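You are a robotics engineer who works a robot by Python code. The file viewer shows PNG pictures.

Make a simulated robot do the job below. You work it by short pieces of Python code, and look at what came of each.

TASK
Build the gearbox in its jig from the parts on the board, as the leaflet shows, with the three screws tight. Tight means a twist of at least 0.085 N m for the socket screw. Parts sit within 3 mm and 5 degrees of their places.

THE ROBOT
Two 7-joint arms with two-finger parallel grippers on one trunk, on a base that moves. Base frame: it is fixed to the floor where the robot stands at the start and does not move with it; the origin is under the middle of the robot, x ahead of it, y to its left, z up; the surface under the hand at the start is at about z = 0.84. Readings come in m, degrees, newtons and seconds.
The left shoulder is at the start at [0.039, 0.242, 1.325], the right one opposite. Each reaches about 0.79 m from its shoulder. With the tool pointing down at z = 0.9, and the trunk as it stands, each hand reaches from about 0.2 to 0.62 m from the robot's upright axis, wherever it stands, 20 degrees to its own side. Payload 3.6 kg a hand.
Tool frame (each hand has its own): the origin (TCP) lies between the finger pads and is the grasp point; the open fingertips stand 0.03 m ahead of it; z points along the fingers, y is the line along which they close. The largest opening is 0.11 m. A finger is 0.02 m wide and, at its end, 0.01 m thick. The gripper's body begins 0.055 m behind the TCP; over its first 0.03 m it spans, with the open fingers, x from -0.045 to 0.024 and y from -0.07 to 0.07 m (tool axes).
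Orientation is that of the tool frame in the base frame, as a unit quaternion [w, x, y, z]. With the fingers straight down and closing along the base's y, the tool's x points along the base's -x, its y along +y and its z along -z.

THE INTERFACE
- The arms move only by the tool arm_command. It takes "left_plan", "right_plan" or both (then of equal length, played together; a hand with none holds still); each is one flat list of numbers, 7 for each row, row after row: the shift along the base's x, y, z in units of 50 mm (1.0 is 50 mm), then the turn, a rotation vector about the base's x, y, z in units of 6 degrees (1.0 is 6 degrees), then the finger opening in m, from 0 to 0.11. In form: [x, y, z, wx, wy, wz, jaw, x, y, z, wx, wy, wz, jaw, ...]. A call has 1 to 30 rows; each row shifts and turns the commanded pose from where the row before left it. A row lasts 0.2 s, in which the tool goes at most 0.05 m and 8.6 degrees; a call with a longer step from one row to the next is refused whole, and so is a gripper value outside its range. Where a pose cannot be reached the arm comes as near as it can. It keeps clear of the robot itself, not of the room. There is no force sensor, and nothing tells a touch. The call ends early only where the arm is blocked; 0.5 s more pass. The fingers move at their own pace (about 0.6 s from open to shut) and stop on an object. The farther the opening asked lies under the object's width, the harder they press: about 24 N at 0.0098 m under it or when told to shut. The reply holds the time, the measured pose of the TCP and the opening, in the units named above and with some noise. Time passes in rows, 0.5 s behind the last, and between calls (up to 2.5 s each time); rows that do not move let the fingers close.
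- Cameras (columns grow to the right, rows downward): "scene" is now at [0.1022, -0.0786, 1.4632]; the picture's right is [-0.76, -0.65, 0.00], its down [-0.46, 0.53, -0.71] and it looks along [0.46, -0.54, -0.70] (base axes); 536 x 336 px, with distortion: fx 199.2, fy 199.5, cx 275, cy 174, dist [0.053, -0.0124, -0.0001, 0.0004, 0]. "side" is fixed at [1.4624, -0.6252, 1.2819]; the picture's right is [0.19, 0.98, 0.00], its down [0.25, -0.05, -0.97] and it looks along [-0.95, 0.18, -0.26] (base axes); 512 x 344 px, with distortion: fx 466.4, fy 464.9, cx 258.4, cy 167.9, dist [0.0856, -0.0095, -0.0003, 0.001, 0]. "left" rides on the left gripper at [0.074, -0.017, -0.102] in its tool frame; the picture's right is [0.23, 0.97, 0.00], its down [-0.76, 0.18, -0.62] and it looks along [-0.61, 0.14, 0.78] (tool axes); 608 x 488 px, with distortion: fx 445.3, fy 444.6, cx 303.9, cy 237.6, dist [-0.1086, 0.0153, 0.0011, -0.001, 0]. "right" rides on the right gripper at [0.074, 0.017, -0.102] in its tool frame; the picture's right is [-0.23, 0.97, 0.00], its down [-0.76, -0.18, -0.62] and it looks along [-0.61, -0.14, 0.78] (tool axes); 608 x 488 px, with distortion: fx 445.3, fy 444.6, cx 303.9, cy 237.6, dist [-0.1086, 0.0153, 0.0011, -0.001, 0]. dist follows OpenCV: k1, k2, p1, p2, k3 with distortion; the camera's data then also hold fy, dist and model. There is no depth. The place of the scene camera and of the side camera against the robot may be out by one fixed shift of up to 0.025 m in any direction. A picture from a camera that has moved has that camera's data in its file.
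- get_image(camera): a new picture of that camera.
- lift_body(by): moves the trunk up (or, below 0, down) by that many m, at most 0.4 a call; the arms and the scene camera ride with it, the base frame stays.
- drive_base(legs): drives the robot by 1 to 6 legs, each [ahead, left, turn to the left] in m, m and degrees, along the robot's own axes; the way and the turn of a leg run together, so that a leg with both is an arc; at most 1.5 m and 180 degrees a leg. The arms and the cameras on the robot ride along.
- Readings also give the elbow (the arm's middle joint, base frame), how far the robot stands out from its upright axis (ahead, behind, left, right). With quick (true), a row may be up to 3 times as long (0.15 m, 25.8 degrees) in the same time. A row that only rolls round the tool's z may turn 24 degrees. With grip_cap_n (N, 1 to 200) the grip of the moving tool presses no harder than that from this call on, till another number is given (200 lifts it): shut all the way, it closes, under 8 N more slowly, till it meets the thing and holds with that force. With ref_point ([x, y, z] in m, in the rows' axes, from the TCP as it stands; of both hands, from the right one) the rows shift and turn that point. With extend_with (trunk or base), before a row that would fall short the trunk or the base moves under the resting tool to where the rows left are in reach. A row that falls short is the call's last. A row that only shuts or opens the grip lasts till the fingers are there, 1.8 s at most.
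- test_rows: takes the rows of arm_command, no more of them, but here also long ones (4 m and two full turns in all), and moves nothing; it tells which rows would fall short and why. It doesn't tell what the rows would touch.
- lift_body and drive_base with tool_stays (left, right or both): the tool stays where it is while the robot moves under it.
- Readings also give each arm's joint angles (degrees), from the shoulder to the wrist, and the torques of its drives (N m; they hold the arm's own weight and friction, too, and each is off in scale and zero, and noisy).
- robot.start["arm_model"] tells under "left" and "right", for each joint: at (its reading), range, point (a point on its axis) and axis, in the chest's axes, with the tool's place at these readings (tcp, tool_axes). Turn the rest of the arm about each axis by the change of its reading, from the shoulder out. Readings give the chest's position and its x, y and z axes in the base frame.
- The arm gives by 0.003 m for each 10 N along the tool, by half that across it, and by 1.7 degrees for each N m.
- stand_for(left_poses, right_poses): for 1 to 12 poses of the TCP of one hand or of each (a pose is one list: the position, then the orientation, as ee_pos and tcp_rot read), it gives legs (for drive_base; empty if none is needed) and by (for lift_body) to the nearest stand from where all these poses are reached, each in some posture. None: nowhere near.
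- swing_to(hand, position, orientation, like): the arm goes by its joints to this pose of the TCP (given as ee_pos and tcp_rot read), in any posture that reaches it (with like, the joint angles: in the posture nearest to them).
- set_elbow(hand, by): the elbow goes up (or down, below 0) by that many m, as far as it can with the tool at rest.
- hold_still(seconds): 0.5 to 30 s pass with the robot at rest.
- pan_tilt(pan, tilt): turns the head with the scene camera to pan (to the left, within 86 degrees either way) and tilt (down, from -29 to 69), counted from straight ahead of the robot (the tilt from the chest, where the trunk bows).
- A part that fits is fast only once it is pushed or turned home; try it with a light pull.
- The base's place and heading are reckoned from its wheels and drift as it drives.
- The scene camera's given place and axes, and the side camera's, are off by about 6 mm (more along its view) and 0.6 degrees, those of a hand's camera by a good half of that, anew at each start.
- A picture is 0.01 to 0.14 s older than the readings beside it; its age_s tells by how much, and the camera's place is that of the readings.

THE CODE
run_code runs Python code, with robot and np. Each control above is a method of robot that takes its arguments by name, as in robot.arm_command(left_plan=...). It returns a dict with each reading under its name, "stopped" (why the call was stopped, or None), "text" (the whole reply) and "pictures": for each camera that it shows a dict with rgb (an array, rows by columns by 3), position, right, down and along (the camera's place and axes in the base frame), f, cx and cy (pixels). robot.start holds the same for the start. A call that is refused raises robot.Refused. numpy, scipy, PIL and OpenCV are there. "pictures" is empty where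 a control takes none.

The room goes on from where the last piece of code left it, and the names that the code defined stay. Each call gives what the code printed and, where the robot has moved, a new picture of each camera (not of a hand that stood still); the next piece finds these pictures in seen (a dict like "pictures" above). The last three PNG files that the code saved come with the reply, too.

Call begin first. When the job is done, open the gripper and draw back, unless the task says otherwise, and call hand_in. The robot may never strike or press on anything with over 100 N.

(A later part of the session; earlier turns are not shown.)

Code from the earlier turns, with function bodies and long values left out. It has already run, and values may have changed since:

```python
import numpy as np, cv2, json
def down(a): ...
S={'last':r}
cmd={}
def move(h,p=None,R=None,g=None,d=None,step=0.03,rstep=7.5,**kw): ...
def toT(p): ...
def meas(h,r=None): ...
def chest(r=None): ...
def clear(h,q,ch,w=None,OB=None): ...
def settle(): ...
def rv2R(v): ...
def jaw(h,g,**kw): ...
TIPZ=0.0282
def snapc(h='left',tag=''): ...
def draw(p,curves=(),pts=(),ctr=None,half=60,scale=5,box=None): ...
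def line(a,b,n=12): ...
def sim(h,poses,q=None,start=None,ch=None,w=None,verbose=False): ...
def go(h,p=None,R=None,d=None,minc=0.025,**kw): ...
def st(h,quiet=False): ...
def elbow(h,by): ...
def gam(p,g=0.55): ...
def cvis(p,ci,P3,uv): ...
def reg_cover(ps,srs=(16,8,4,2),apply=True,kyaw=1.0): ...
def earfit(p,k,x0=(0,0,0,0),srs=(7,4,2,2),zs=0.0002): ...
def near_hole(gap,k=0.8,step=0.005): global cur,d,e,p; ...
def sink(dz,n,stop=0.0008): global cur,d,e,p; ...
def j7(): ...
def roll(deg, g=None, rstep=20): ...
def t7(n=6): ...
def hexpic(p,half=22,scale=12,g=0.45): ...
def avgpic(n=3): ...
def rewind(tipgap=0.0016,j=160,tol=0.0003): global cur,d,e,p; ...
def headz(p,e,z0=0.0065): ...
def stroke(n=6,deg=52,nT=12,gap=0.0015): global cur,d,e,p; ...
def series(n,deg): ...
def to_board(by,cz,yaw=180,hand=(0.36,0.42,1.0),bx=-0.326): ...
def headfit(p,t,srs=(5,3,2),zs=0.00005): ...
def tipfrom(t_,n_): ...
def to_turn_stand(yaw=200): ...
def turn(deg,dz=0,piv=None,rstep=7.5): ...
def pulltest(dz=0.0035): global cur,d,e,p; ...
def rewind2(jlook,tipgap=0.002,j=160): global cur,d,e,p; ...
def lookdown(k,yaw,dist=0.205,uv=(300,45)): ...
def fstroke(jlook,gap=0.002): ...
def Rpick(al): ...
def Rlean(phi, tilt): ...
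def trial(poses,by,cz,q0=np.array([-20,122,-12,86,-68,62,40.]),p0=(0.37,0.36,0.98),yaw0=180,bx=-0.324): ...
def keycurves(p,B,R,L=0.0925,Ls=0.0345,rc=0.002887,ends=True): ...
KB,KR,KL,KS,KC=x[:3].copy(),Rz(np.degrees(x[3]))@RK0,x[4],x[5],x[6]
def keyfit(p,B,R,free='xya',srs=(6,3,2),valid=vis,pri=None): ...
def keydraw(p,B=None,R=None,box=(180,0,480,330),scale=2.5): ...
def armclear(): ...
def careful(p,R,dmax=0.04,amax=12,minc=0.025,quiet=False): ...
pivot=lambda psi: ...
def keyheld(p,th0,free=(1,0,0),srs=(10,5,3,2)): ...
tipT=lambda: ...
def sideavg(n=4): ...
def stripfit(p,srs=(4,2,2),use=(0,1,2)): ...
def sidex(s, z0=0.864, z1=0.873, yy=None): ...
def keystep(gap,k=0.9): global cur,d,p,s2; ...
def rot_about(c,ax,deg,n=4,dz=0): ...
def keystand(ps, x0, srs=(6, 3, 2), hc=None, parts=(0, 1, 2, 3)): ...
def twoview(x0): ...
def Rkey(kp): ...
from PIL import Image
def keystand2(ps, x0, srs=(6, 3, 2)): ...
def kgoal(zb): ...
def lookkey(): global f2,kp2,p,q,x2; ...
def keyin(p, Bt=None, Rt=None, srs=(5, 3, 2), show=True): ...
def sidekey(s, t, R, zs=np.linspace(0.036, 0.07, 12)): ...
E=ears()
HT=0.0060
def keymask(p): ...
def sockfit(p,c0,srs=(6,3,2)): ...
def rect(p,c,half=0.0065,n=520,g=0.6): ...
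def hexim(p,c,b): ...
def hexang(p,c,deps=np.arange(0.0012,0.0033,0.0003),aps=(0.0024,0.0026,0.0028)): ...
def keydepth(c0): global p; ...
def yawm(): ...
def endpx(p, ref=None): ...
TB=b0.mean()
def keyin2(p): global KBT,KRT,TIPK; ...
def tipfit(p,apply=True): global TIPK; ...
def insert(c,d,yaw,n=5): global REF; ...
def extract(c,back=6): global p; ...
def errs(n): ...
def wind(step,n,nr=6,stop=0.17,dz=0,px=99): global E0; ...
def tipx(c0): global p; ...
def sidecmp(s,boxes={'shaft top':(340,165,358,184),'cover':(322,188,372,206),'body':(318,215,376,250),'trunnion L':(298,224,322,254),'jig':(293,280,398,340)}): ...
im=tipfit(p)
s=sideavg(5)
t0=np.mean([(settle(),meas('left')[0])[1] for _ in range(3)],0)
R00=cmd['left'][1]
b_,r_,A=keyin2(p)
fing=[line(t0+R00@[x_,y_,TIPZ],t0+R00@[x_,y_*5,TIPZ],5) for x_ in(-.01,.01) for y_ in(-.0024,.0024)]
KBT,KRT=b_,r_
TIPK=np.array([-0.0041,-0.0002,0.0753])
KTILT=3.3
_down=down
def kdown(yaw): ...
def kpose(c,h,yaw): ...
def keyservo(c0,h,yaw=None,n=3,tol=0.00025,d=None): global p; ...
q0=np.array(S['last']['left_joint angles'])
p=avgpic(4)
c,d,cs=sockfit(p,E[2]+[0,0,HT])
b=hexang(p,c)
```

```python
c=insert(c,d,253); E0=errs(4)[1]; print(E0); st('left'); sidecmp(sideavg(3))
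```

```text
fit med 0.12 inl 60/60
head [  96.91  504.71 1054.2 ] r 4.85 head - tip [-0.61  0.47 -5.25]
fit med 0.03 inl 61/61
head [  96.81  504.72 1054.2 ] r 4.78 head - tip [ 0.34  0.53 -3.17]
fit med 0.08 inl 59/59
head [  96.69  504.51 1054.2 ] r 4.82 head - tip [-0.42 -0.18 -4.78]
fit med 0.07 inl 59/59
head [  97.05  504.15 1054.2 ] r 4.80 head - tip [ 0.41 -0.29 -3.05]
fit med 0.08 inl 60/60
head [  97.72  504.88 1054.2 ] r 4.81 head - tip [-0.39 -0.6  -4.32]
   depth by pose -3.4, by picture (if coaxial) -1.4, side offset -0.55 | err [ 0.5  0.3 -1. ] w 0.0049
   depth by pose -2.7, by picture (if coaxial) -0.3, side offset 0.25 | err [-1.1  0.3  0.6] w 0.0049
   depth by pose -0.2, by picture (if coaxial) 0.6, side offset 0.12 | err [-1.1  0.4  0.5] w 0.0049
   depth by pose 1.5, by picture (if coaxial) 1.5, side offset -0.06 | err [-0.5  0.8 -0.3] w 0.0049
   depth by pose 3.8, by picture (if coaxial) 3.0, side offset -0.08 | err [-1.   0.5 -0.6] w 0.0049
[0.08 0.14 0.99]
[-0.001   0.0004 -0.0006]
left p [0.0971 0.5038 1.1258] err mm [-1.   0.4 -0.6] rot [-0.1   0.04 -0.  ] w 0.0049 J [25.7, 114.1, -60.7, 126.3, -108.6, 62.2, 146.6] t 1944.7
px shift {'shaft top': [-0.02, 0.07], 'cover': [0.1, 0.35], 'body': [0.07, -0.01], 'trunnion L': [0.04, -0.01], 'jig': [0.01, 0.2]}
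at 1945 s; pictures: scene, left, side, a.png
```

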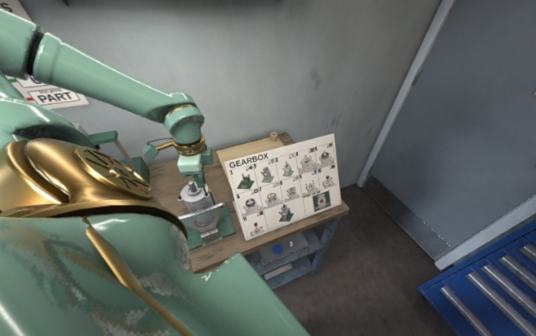

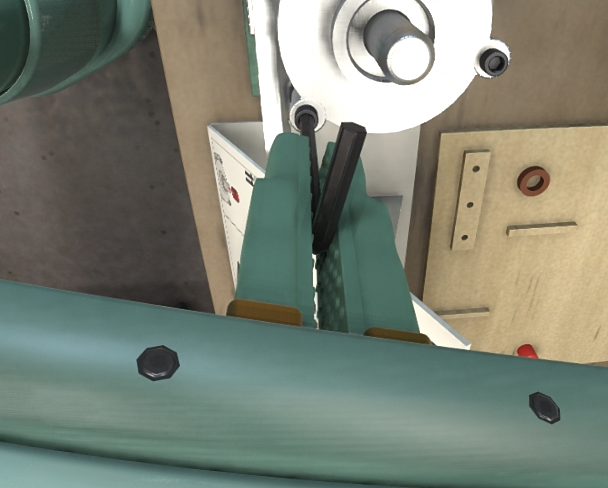

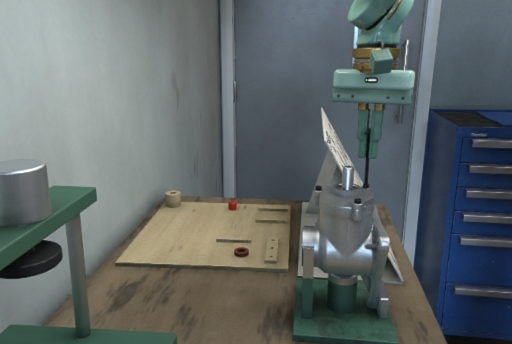

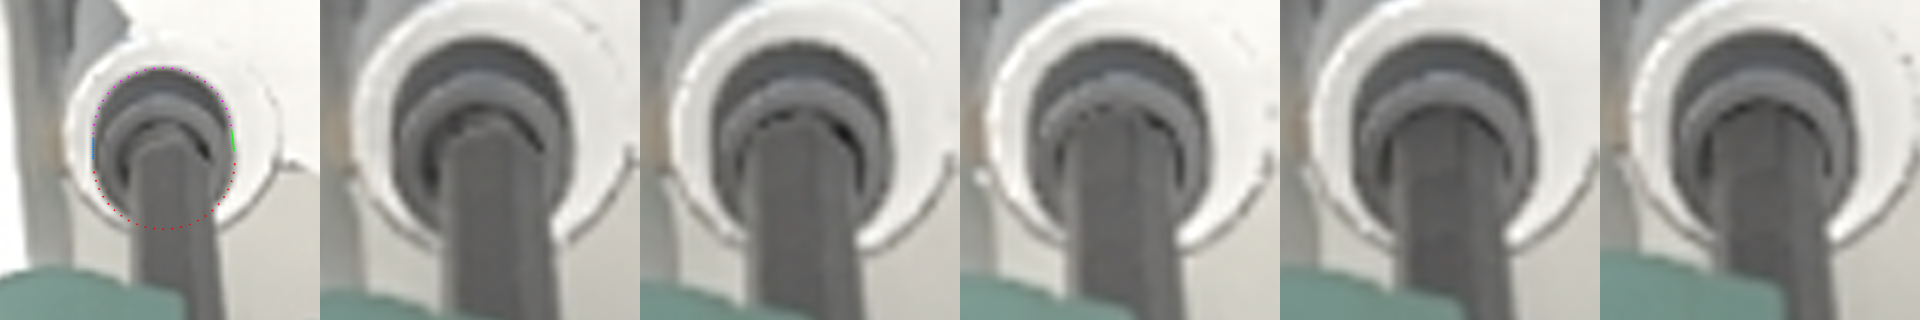

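```python
move('left',d=[0,0,-0.0005]); jaw('left',0.0,grip_cap_n=3); settle(); print(S['last']['left_grip_width']); ims=[tipx(c)[1]]
for k in range(3):
    move('left',R=cmd['left'][1]@rv2R([0,np.radians(-1.1),0])); settle(); h,im=tipx(c); ims.append(im); sidecmp(sideavg(2))
Image.fromarray(np.hstack(ims)).save('a.png'); st('left')
```

```text
0.0052
  socket in tool [-4.06  0.12 72.3 ] err [-0.5  0.1  0.4] w 0.0052
  socket in tool [-3.   -0.14 71.76] err [-0.2  0.4  0.4] w 0.0051
px shift {'shaft top': [-0.14, 0.22], 'cover': [-0.05, 0.06], 'body': [0.18, -0.0], 'trunnion L': [0.03, 0.01], 'jig': [-0.0, 0.2]}
  socket in tool [-0.5  -0.28 71.78] err [-0.1 -0.4  1. ] w 0.0051
px shift {'shaft top': [-0.01, 0.51], 'cover': [0.0, 0.01], 'body': [0.17, 0.01], 'trunnion L': [0.06, -0.09], 'jig': [0.0, 0.17]}
  socket in tool [ 0.07 -0.41 72.29] err [0.1 0.1 0.7] w 0.0051
px shift {'shaft top': [-0.05, 0.13], 'cover': [-0.05, 0.3], 'body': [0.05, -0.02], 'trunnion L': [0.01, 0.0], 'jig': [-0.0, 0.19]}
left p [0.0972 0.5039 1.126 ] err mm [-0.9  0.5  0.1] rot [ 0.    0.11 -0.  ] w 0.0051 J [27.8, 115.4, -63.8, 126.3, -105.5, 57.4, 145.3] t 1949.5
at 1949 s; pictures: scene, left, side, a.png
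```

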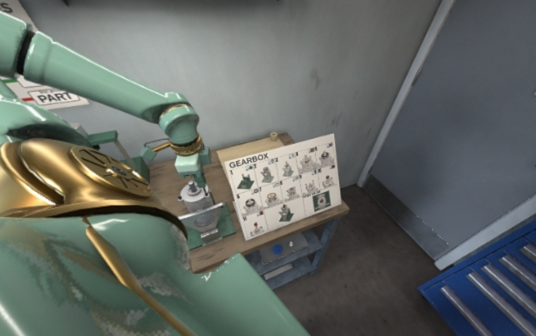

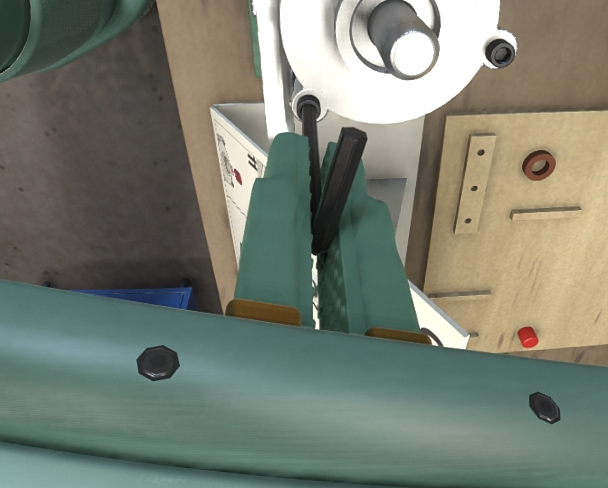

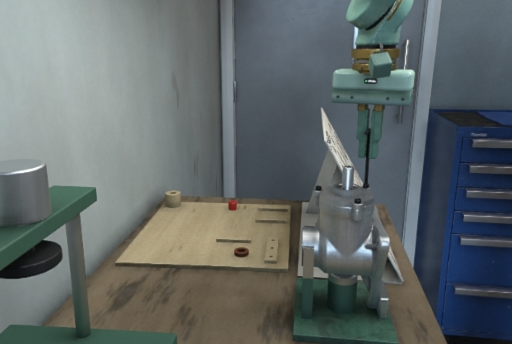

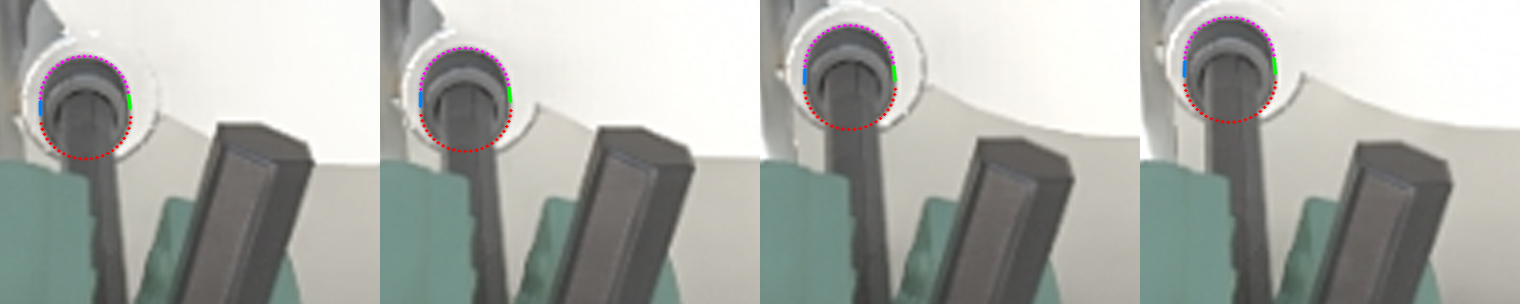

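```python
jaw('left',0.0,grip_cap_n=200); settle(); settle(); print(S['last']['left_grip_width']); h,_=tipx(c)
KTILT=0; TIPK=np.array([0.0,-0.0002,0.0755]); KBT=np.array([0.0003,-0.0002,-0.0171]); KRT=np.array([[0,1,0],[0,0,1],[1,0,0.]]); E0=np.array([-0.0007,0.0003,0]); REF=avgpic(2); b0=t7(20); print('baseline',b0.mean()); TB=(TB+b0.mean())/2
print(wind(15,14,nr=4,stop=0.095,dz=0.00003,px=2.5)); im=keydepth(c); sidecmp(sideavg(2)); Image.fromarray(im).save('a.png')
```

```text
0.0047
  socket in tool [ 0.07 -0.36 72.32] err [0.  0.  0.7] w 0.0047
baseline 0.06950000000000002
j7 130.5 twist 0.005 w 0.0047 end -0.0 -> -0.0 err [-0.3 -0.1 -0. ] clear 0.032
j7 116.3 twist -0.015 w 0.0047 end -0.1 -> -0.1 err [-0.6  0.3  0. ] clear 0.033
j7 101.8 twist -0.015 w 0.0047 end -0.1 -> -0.1 err [-0.7  0.1 -0.1] clear 0.032
j7 87.3 twist -0.033 w 0.0047 end 0.1 -> 0.0 err [-0.9  0.1 -0. ] clear 0.030
j7 72.3 twist 0.037 w 0.0047 end -0.8 -> -0.8 err [-0.9 -0.4  0. ] clear 0.028
j7 57.1 twist 0.030 w 0.0047 end -2.5 -> -2.4 err [-0.6  0.2  0. ] clear 0.026
j7 43.2 twist 0.037 w 0.0047 end -4.6 -> -4.3 err [-1. -0.  1.] clear 0.026
True
   depth by pose 2.8, by picture (if coaxial) 2.7, side offset -0.17 | err [-1.7  0.4  1. ] w 0.0047
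px shift {'shaft top': [-0.07, 0.21], 'cover': [-0.31, 0.12], 'body': [0.01, 0.03], 'trunnion L': [0.0, -0.1], 'jig': [0.01, 0.04]}
at 1980 s; pictures: scene, left, side, a.png
```

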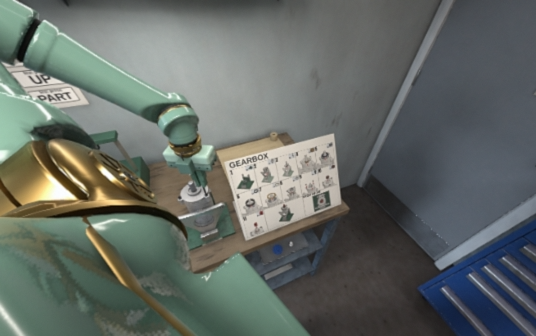

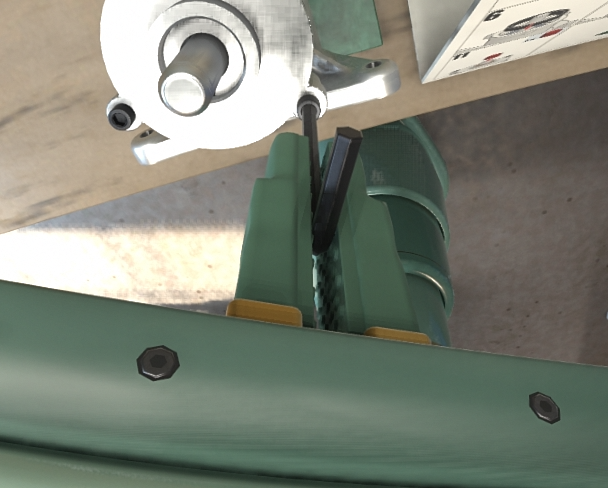

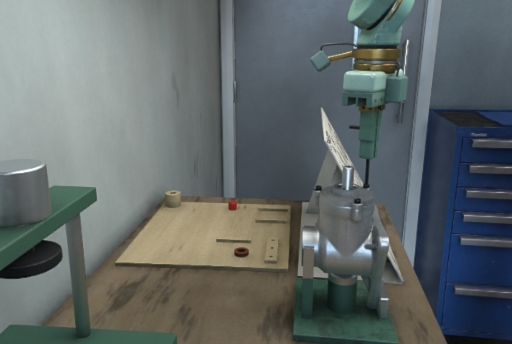

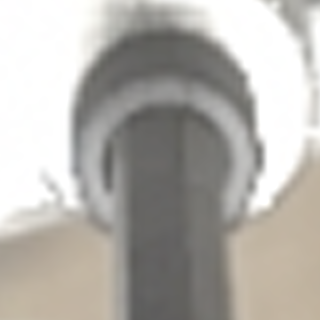

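```python
move('left',d=[0,0,-0.0006]); print(wind(7.5,10,nr=14,stop=0.155,px=12)); im=keydepth(c); sidecmp(sideavg(2)); Image.fromarray(im).save('a.png')
```

```text
j7 35.5 twist 0.050 w 0.0047 end -5.6 -> -3.4 err [-1.1 -0.5  1.6] clear 0.025
j7 27.3 twist 0.078 w 0.0048 end -6.8 -> -5.5 err [-0.5 -0.3  1.6] clear 0.024
j7 19.5 twist 0.124 w 0.0045 end -8.7 -> -6.1 err [-0.4 -0.   1.5] clear 0.024
j7 12.4 twist 0.113 w 0.0047 end -9.6 -> -4.9 err [-0.5 -0.1  1.6] clear 0.024
j7 4.5 twist 0.145 w 0.0050 end -11.8 -> -8.4 err [-0.5  0.4  1.6] clear 0.025
j7 -2.2 twist 0.115 w 0.0049 end -15.8 -> -6.2 err [-0.9  0.2  1.6] clear 0.025
j7 -9.3 twist 0.148 w 0.0051 end -19.5 -> -11.0 err [-1.   0.9  1.6] clear 0.026
j7 -17.0 twist 0.158 w 0.0051 end -6.9 -> -17.4 err [0.1 0.8 2. ] clear 0.026
True
   depth by pose 3.4, by picture (if coaxial) 1.3, side offset -0.66 | err [-0.7  0.7  1.5] w 0.0051
px shift {'shaft top': [-0.09, 0.17], 'cover': [-0.26, 0.2], 'body': [0.01, 0.01], 'trunnion L': [-0.0, -0.21], 'jig': [-0.0, 0.11]}
at 2045 s; pictures: scene, left, side, a.png
```

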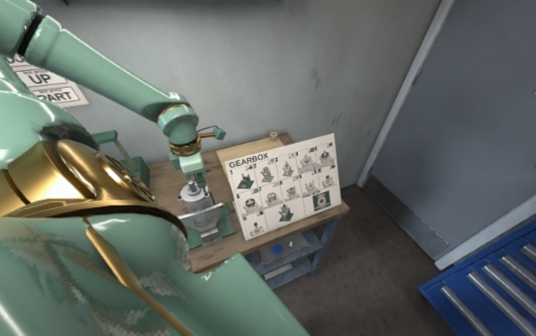

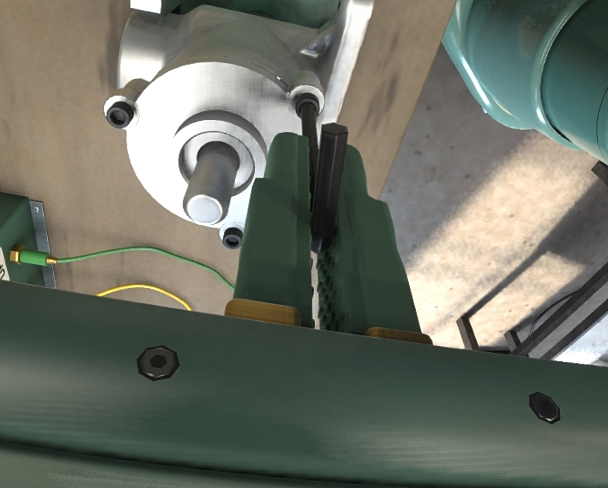

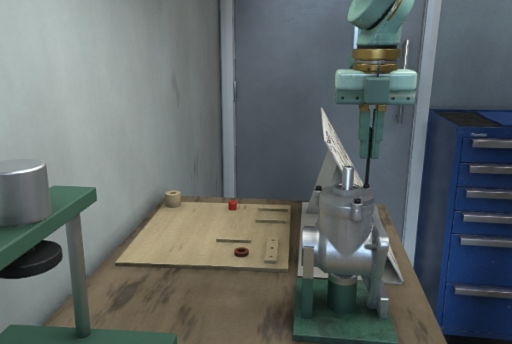

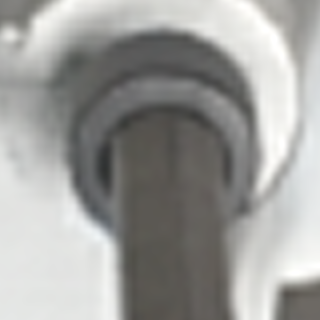

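```python
T,er=errs(14); print('held %.3f'%(TB-T.mean()),endpx(snapc(),REF))
turn(-11); T,er=errs(12); print('eased %.3f'%(TB-T.mean()),endpx(snapc(),REF),np.round((er-E0)*1000,1)); tipx(c)
move('left',d=[0,0,0.007],step=0.002); settle(); keydepth(c); sidecmp(sideavg(2))
move('left',d=[0,0,0.045],step=0.008); settle(); st('left'); Y2=yawm()
careful(*kpose(E[0]+[0,0,HT],0.05,200),dmax=0.03,amax=30,minc=0.02)
p=avgpic(3); im1=tipfit(p); b_,r_,A=keyin2(p)
careful(*kpose(E[0]+[0,0,HT],0.025,240),dmax=0.03,amax=30,minc=0.02); settle(); st('left')
p=avgpic(4); c,d,cs=sockfit(p,E[0]+[0,0,HT]); b=hexang(p,c)
Image.fromarray(np.hstack([im1,A,hexim(p,c,b)])).save('a.png')
```

```text
held 0.118 [-7.5  -3.03  0.82]
eased -0.007 [-1.18 -1.38  0.93] [-0.2  1.5  1.4]
  socket in tool [ 0.9  -0.27 72.14] err [-0.2  1.5  1.4] w 0.0046
   depth by pose -3.1, by picture (if coaxial) -5.9, side offset -0.32 | err [-1.7  2.4  0.5] w 0.0046
px shift {'shaft top': [-0.05, 0.01], 'cover': [-0.26, 0.35], 'body': [0.01, 0.02], 'trunnion L': [-0.01, -0.07], 'jig': [0.01, 0.16]}
left p [0.0956 0.5031 1.1777] err mm [-2.  -0.5  0.6] rot [-0.11 -0.02 -0.12] w 0.0046 J [19.1, 126.4, -53.8, 128.7, -90.7, 53.5, -14.6] t 2062.6
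   [ 19 126 -54 125 -88  54   6] elbow [0.03 0.71 1.56] clear 0.053
   [ 19 126 -56 121 -86  54  26] elbow [0.03 0.71 1.56] clear 0.051
   [ 19 125 -56 117 -84  56  46] elbow [0.04 0.71 1.56] clear 0.055
   [ 18 124 -56 112 -80  56  66] elbow [0.04 0.71 1.55] clear 0.063
fit med 0.19 inl 34/34
tip [ 0.98 -0.28 75.5 ]
fit med 0.17 inl 69/78
bend [  1.2   -0.21 -17.43] tip [ 1.09 -0.35 75.19] rot [ 0.09 -0.06 -1.35]
   [ 16 123 -56 112 -80  54  88] elbow [0.05 0.7  1.55] clear 0.051
   [ 14 122 -56 112 -81  52 109] elbow [0.05 0.7  1.55] clear 0.039
left p [0.1714 0.5223 1.1561] err mm [-0.9  0.9  1.4] rot [ 0.02  0.11 -0.13] w 0.0046 J [14.3, 121.9, -56.3, 111.8, -80.7, 51.8, 108.7] t 2070.2
fit med 0.09 inl 75/75
head [ 171.99  522.93 1054.2 ] r 4.85 head - tip [  0.67  -0.57 -26.15]
hexagon corner at [30.8707  1.5     0.0024  0.0027]
at 2070 s; pictures: scene, left, side, a.png
```

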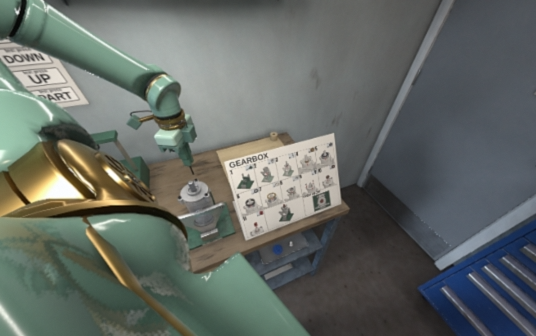

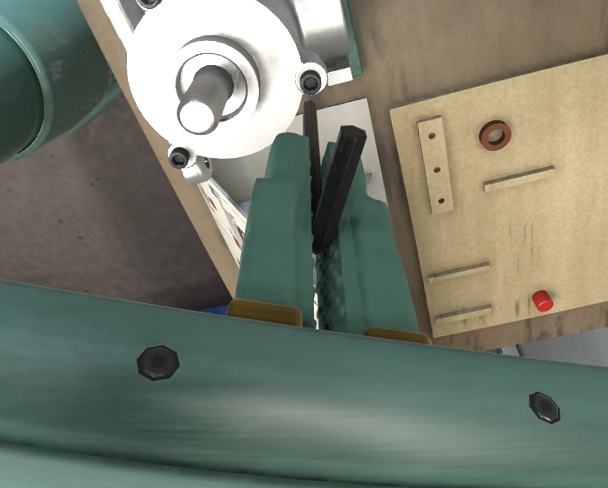

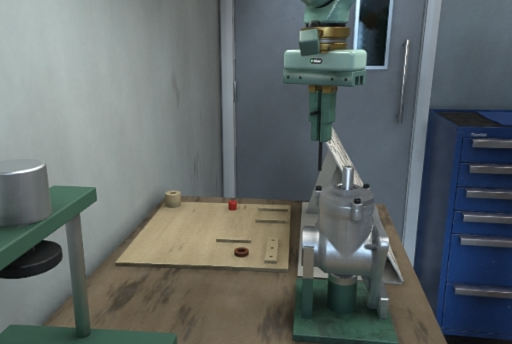

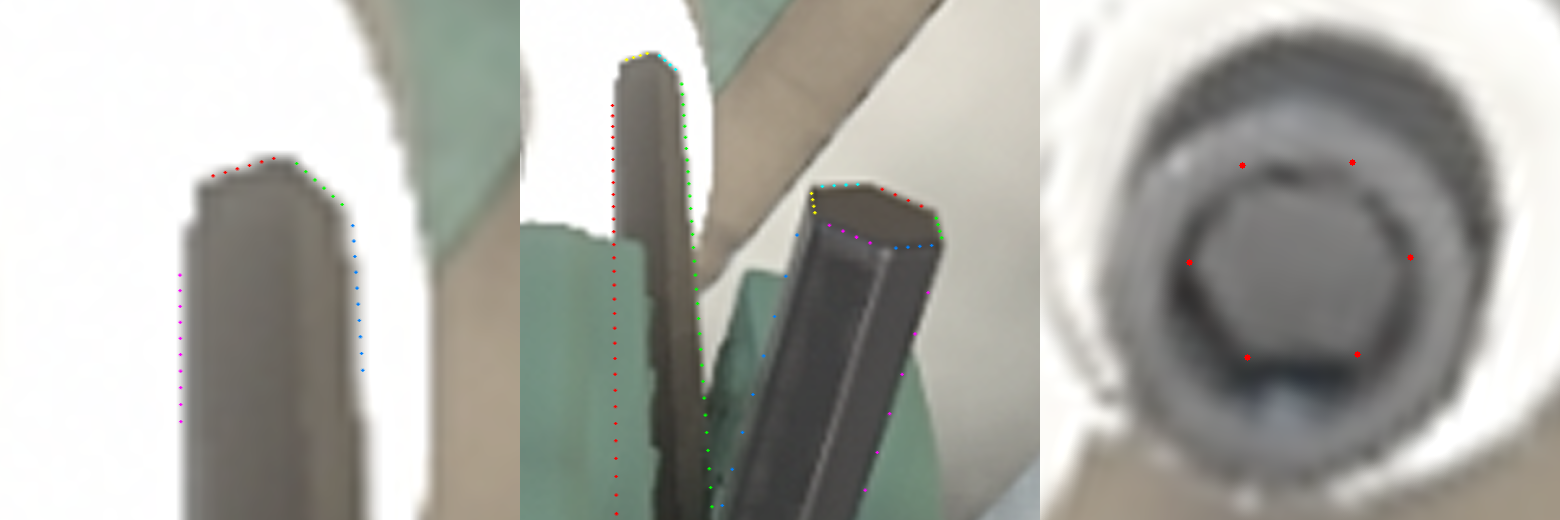

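```python
KBT=b_; c=insert(c,d,242); E0=errs(4)[1]; REF=avgpic(2); print('yaw',yawm(),'j7',j7())
wind(3,8,nr=14,stop=0.155,px=12); print('yaw',yawm()); sidecmp(sideavg(2))
```

```text
fit med 0.09 inl 60/60
head [ 171.29  522.58 1054.2 ] r 4.84 head - tip [ 0.58  0.38 -3.85]
fit med 0.05 inl 60/60
head [ 171.27  522.61 1054.2 ] r 4.82 head - tip [ 0.03 -0.2  -3.29]
   depth by pose -3.1, by picture (if coaxial) -2.3, side offset 0.73 | err [-1.4  0.6  1.7] w 0.0046
   depth by pose -1.2, by picture (if coaxial) -1.4, side offset 0.58 | err [-2.4  1.5  0.7] w 0.0046
   depth by pose -0.0, by picture (if coaxial) -0.1, side offset 0.35 | err [-2.1  0.2  1.8] w 0.0046
   depth by pose 0.3, by picture (if coaxial) 1.1, side offset 0.29 | err [-1.1  0.6  2.1] w 0.0046
   depth by pose 3.5, by picture (if coaxial) 3.1, side offset 0.06 | err [-0.5  0.   1. ] w 0.0046
[0.16 0.07 1.  ]
yaw 242.08132296760016 j7 113.8
j7 111.4 twist -0.005 w 0.0046 end 0.1 -> 0.2 err [-0.5  0.  -0.1] clear 0.024
j7 108.2 twist 0.012 w 0.0046 end 0.3 -> 0.4 err [-0.3 -0.2 -0.2] clear 0.025
j7 105.4 twist 0.015 w 0.0046 end -0.1 -> -0.4 err [-0.2 -0.1  0. ] clear 0.025
j7 103.0 twist 0.120 w 0.0046 end -5.1 -> -5.1 err [-0.6 -0.2  0.1] clear 0.025
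j7 99.9 twist 0.195 w 0.0048 end -10.1 -> -7.4 err [-0.6 -0.4  0.1] clear 0.025
yaw 227.29524602462806
px shift {'shaft top': [0.02, 0.04], 'cover': [-0.41, 0.55], 'body': [0.01, 0.02], 'trunnion L': [-0.02, -0.18], 'jig': [0.01, 0.14]}
at 2119 s; pictures: scene, left, side, a.png
```

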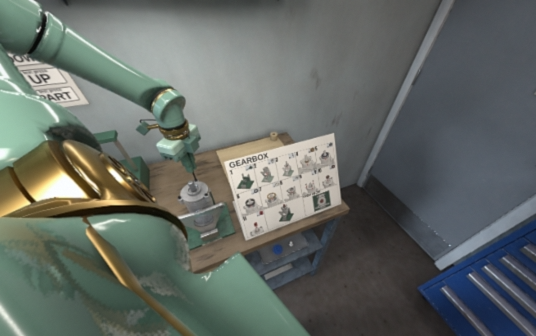

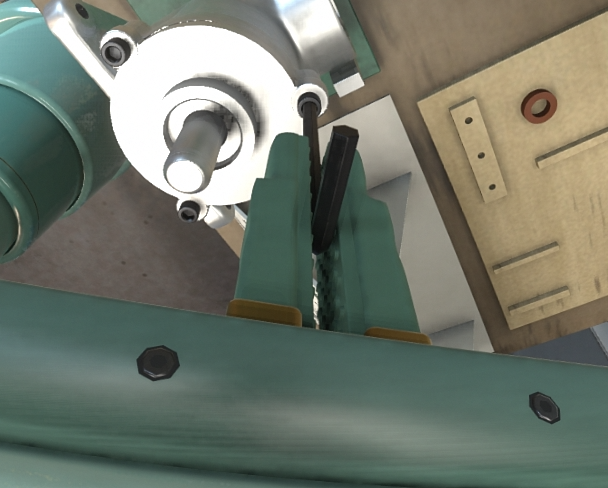

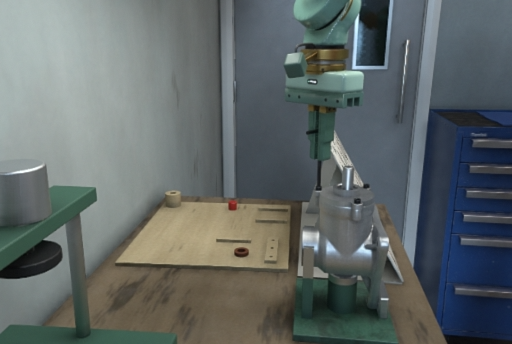

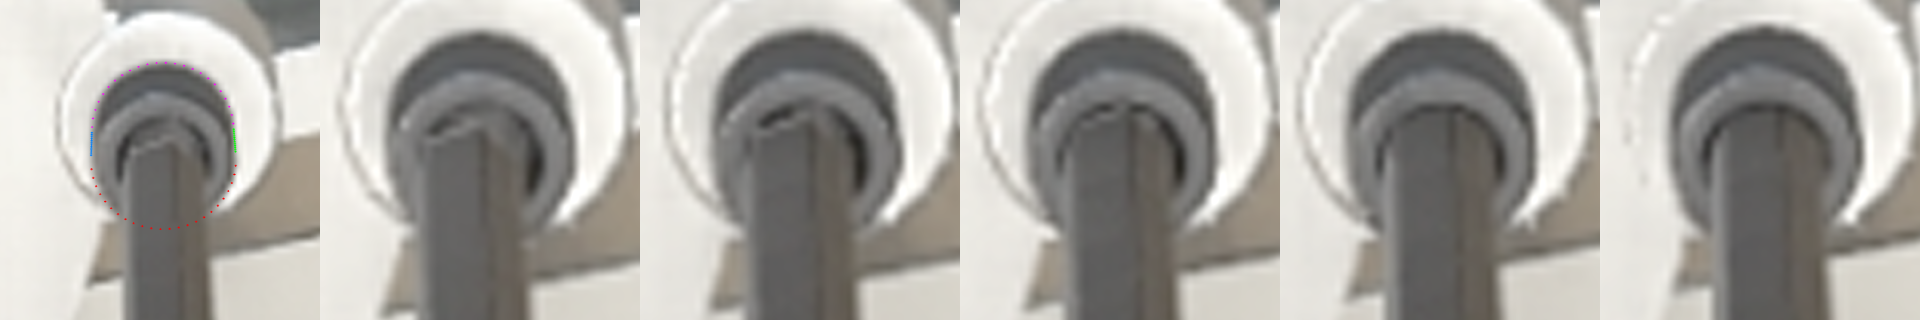

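```python
turn(-10); T,er=errs(10); print('eased %.3f'%(TB-T.mean()),endpx(snapc(),REF))
move('left',d=[0,0,0.007],step=0.002); settle(); keydepth(c)
move('left',d=[0,0,0.045],step=0.008); settle(); sidecmp(sideavg(2))
careful(*kpose(E[1]+[0,0,HT],0.05,235),dmax=0.03,amax=30,minc=0.02); elbow('left',1.555-toT(S['last']['left_elbow'])[2])
p=avgpic(3); im1=tipfit(p)
careful(*kpose(E[1]+[0,0,HT],0.025,235),dmax=0.03,amax=30,minc=0.02); settle(); st('left')
p=avgpic(4); c,d,cs=sockfit(p,E[1]+[0,0,HT]); b=hexang(p,c)
Image.fromarray(np.hstack([im1,hexim(p,c,b)])).save('a.png')
```

```text
eased 0.005 [-0.88  1.16  0.97]
   depth by pose -4.7, by picture (if coaxial) -3.4, side offset -0.07 | err [-1.8 -0.1  1.9] w 0.0048
px shift {'shaft top': [-0.02, 0.06], 'cover': [0.01, 0.45], 'body': [-0.0, 0.01], 'trunnion L': [0.0, -0.23], 'jig': [-0.0, 0.2]}
   [ 18 128 -60 118 -78  50 104] elbow [0.03 0.71 1.57] clear 0.053
   [ 21 131 -65 122 -79  48 104] elbow [0.02 0.72 1.58] clear 0.054
   [ 23 134 -69 126 -79  45 104] elbow [0.   0.73 1.59] clear 0.061
None [-0.0017  0.763   1.5585] []
left p [0.1165 0.5771 1.1809] err mm [-2.4 -0.1  1.2] rot [0.18 0.31 0.19] w 0.0048 J [35.6, 131.6, -73.2, 126.4, -90.1, 56.2, 105.2] t 2131.8
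fit med 0.05 inl 34/34
tip [ 1.44 -0.32 75.5 ]
   [ 34 128 -76 126 -93  52 109] elbow [0.02 0.76 1.55] clear 0.041
left p [0.1178 0.5767 1.1541] err mm [-0.9 -0.  -0.6] rot [0.16 0.2  0.29] w 0.0048 J [34.5, 128.1, -75.7, 125.6, -93.1, 52.4, 109.2] t 2133.0
fit med 0.17 inl 75/75
head [ 119.29  578.84 1054.2 ] r 4.83 head - tip [  1.59   0.19 -25.09]
hexagon corner at [32.9688 57.      0.0024  0.0027]
at 2133 s; pictures: scene, left, side, a.png
```

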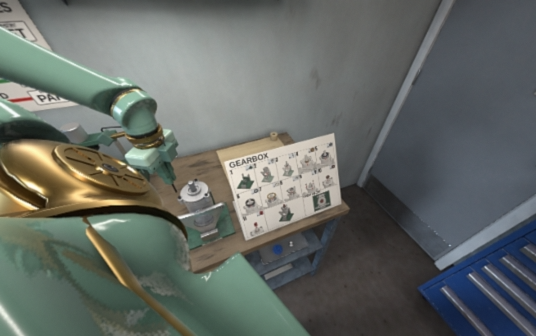

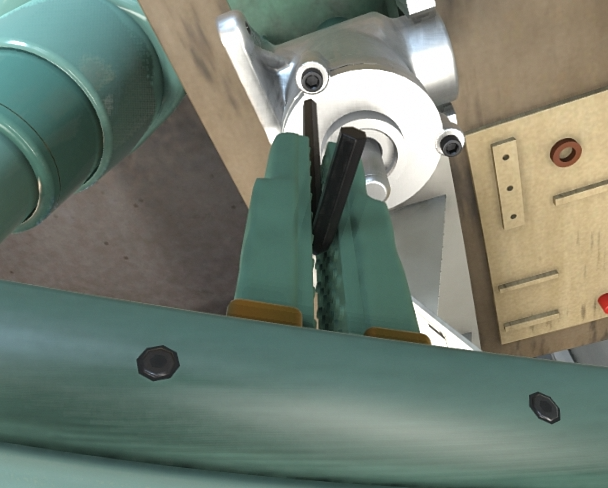

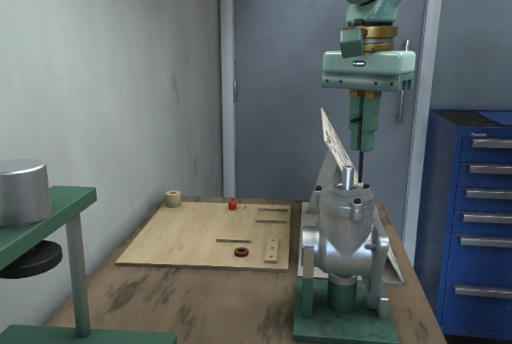

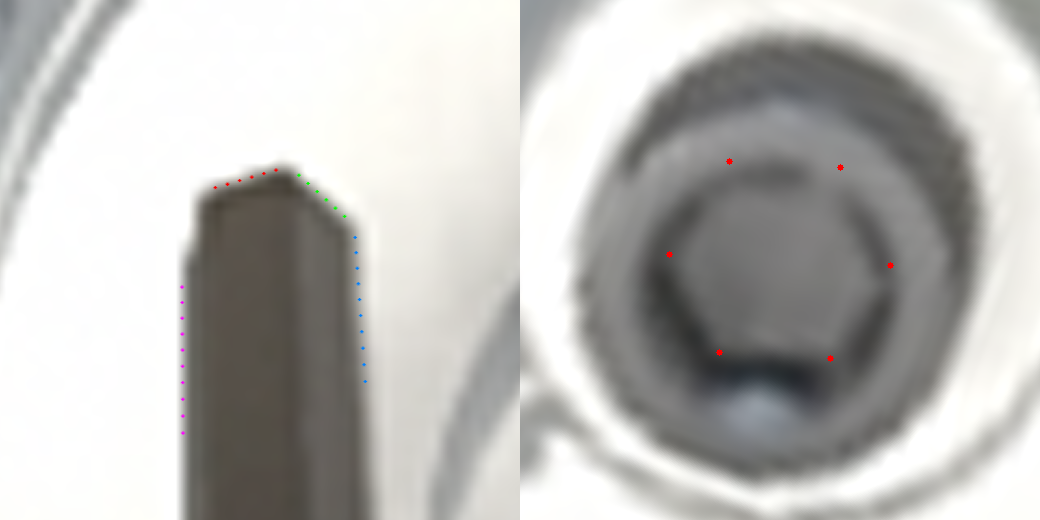

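```python
c=insert(c,d,237.5); E0=errs(4)[1]; REF=avgpic(2); print('yaw',yawm(),'j7',j7())
wind(3,7,nr=14,stop=0.14,px=10); print('yaw',yawm()); sidecmp(sideavg(2))
```

```text
fit med 0.05 inl 60/60
head [ 119.24  578.97 1054.2 ] r 4.83 head - tip [-0.15 -0.81 -5.09]
fit med 0.06 inl 61/61
head [ 119.13  579.09 1054.2 ] r 4.82 head - tip [ 0.21  0.41 -3.46]
fit med 0.06 inl 60/60
head [ 119.12  579.06 1054.2 ] r 4.82 head - tip [ 0.2   0.39 -3.5 ]
fit med 0.08 inl 60/60
head [ 118.9   579.49 1054.2 ] r 4.80 head - tip [-0.38 -0.05 -4.42]
fit med 0.07 inl 60/60
head [ 118.94  579.49 1054.2 ] r 4.81 head - tip [-0.35  0.04 -4.18]
   depth by pose -2.0, by picture (if coaxial) -3.0, side offset -0.63 | err [-0.   0.5 -0.8] w 0.0048
   depth by pose 0.4, by picture (if coaxial) 0.8, side offset -0.12 | err [-0.3  0.8 -0.2] w 0.0048
   depth by pose 0.2, by picture (if coaxial) 0.2, side offset 0.13 | err [-1.9 -0.8  0.8] w 0.0048
   depth by pose 2.2, by picture (if coaxial) 2.1, side offset -0.02 | err [-1.1  0.6  0.8] w 0.0048
   depth by pose 2.9, by picture (if coaxial) 3.4, side offset -0.04 | err [-1.2  0.3  1.2] w 0.0048
[0.2  0.42 0.92]
yaw 237.65446308765092 j7 115.9
j7 113.0 twist 0.010 w 0.0048 end -0.0 -> 0.1 err [-0.  -0.1  0. ] clear 0.028
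j7 109.7 twist 0.065 w 0.0048 end 0.1 -> -1.2 err [0.1 0.2 0. ] clear 0.028
j7 107.4 twist 0.057 w 0.0048 end -4.0 -> -2.7 err [-0.3  0.9  0.3] clear 0.027
j7 104.1 twist 0.079 w 0.0046 end -6.5 -> -1.9 err [-0.4  0.7  0.3] clear 0.028
j7 101.7 twist 0.087 w 0.0044 end -5.7 -> -2.7 err [-1.2  0.5  0. ] clear 0.028
j7 98.5 twist 0.085 w 0.0044 end -5.4 -> -2.1 err [-1.1 -0.2 -0.2] clear 0.028
j7 96.1 twist 0.123 w 0.0043 end -5.6 -> -4.7 err [-1.4 -0.1 -0.2] clear 0.028
yaw 216.97471874358828
px shift {'shaft top': [0.08, 1.13], 'cover': [0.2, 0.02], 'body': [0.01, 0.02], 'trunnion L': [0.04, -0.19], 'jig': [-0.0, 0.28]}
at 2203 s; pictures: scene, left, side, a.png
```

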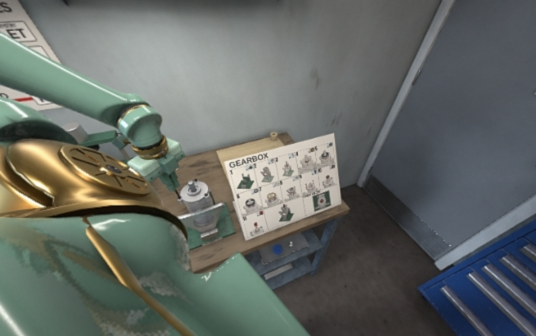

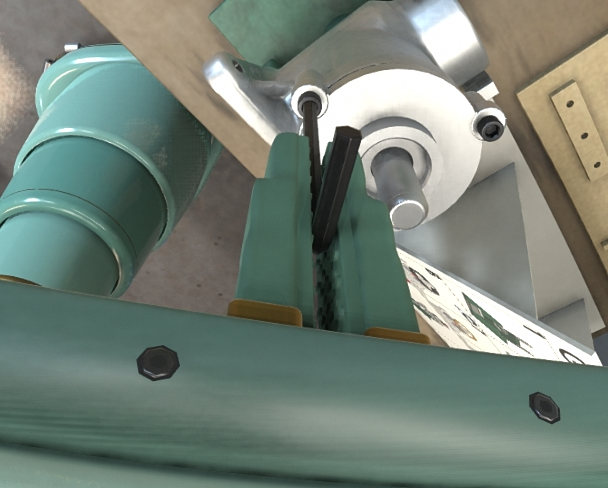

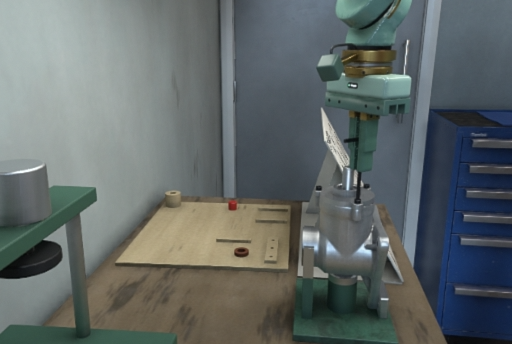

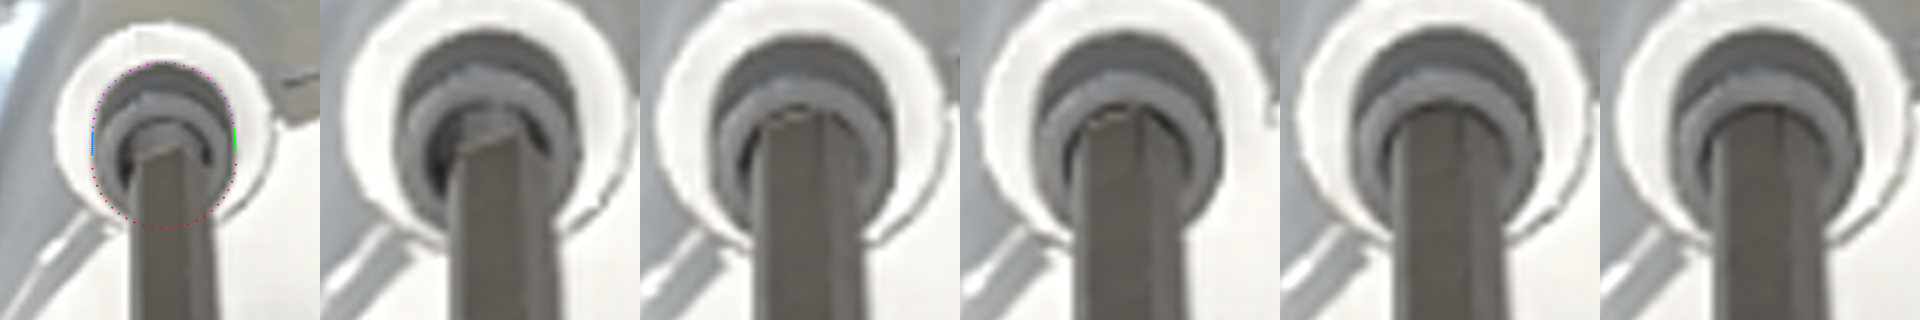

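```python
wind(5,7,nr=14,stop=0.16,px=12); print('yaw',yawm()); sidecmp(sideavg(2)); im=keydepth(c); Image.fromarray(im).save('a.png')
```

```text
j7 90.5 twist 0.143 w 0.0047 end -12.8 -> -5.8 err [-0.9 -0.1 -0.3] clear 0.027
j7 85.8 twist 0.123 w 0.0045 end -13.0 -> -5.0 err [-0.4  0.7 -0. ] clear 0.028
j7 80.9 twist 0.153 w 0.0049 end -12.4 -> -9.7 err [ 0.   0.9 -0.1] clear 0.027
j7 76.0 twist 0.166 w 0.0055 end -21.1 -> -17.1 err [-0.6  0.2  0.1] clear 0.027
yaw 196.9415587827487
px shift {'shaft top': [0.0, 1.06], 'cover': [0.14, 0.39], 'body': [0.0, 0.04], 'trunnion L': [0.03, -0.06], 'jig': [0.04, 0.25]}
   depth by pose 3.1, by picture (if coaxial) 1.8, side offset -0.13 | err [-1.8  0.6  1.3] w 0.0055
at 2234 s; pictures: scene, left, side, a.png
```

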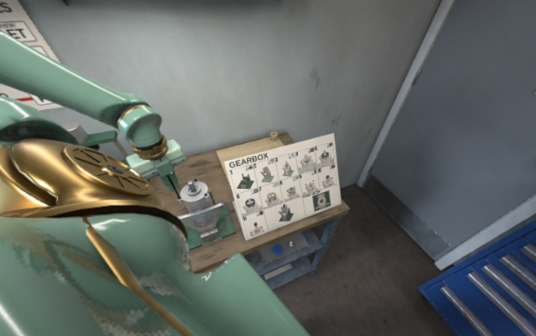

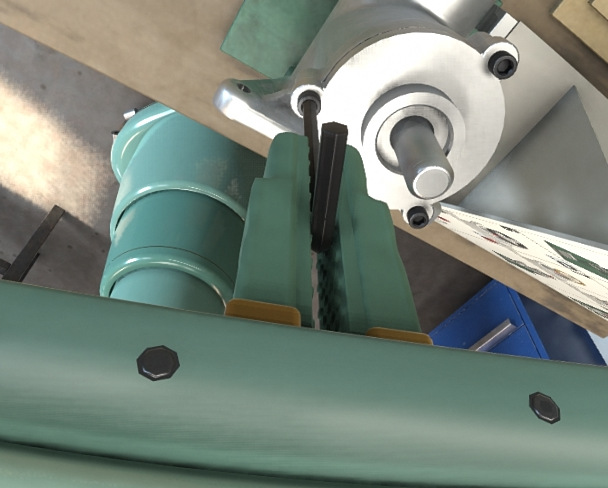

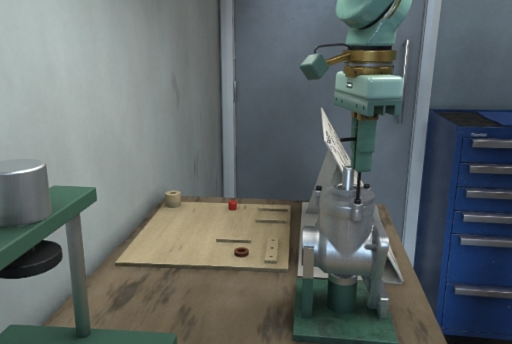

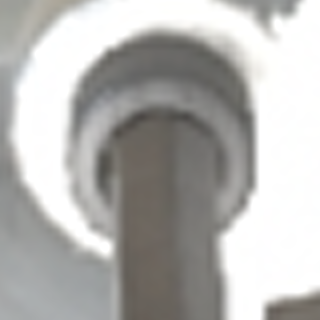

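```python
def leave(c,back=10):
    global p,KBT,KRT
    turn(-back); T,er=errs(8); print('eased %.3f'%(TB-T.mean()),endpx(snapc(),REF)); y=yawm()
    move('left',d=[0,0,0.007],step=0.002); settle(); keydepth(c)
    move('left',d=[0,0,0.02],step=0.008); settle(); p=avgpic(4); c2,d,cs=sockfit(p,c); b=hexang(p,c2); print('left at yaw %.1f (%.1f)'%(y,y%60)); im=hexim(p,c2,b)
    move('left',d=[0,0,0.025],step=0.008); settle(); sidecmp(sideavg(2)); return im
def visit(k,yaw):
    global p,KBT,KRT
    careful(*kpose(E[k]+[0,0,HT],0.05,yaw),dmax=0.03,amax=30,minc=0.02,quiet=True); elbow('left',1.55-toT(S['last']['left_elbow'])[2])
    p=avgpic(3); im1=tipfit(p); b_,r_,A=keyin2(p)
    careful(*kpose(E[k]+[0,0,HT],0.025,yaw),dmax=0.03,amax=30,minc=0.02); settle()
    p=avgpic(4); c,d,cs=sockfit(p,E[k]+[0,0,HT]); b=hexang(p,c)
    return c,d,b,[im1,A,hexim(p,c,b)]
im=leave(c,11); c,d,b,ims=visit(2,225); Image.fromarray(np.hstack([im]+ims)[:,:2000]).save('a.png'); print('third was left at',Y2%60)
```

```text
eased 0.017 [-0.4  -3.43  0.88]
   depth by pose -2.9, by picture (if coaxial) -5.7, side offset 1.73 | err [-1.6 -0.   0.7] w 0.0043
fit med 0.10 inl 75/75
head [ 119.98  579.8  1054.2 ] r 4.79 head - tip [  2.79  -0.93 -23.37]
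hexagon corner at [40.643  37.5     0.0024  0.0027]
left at yaw 207.6 (27.6)
px shift {'shaft top': [0.04, 0.09], 'cover': [-0.13, 0.15], 'body': [-0.0, 0.03], 'trunnion L': [0.0, -0.14], 'jig': [0.01, 0.15]}
   [ 29 123 -58 129 -96  62 110] elbow [0.04 0.73 1.54] clear 0.066
None [0.0317 0.7251 1.5504] []
left p [0.0954 0.5052 1.1792] err mm [-1.5  2.3 -0.5] rot [-0.01  0.36  0.09] w 0.0043 J [25.5, 124.4, -56.5, 128.9, -94.3, 58.9, 110.7] t 2247.8
fit med 0.06 inl 34/34
tip [ 2.46 -0.33 75.5 ]
fit med 0.09 inl 74/81
bend [  1.64  -0.23 -17.33] tip [ 2.55 -0.33 75.29] rot [ 0.06  0.56 -1.2 ]
   [ 23 121 -58 128 -98  56 115] elbow [0.05 0.72 1.53] clear 0.049
fit med 0.07 inl 74/74
head [  96.48  505.59 1054.2 ] r 4.79 head - tip [  0.32  -0.64 -24.35]
hexagon corner at [29.5785 43.5     0.0024  0.0027]
third was left at 38.884602024488245
at 2249 s; pictures: scene, left, side, a.png
```

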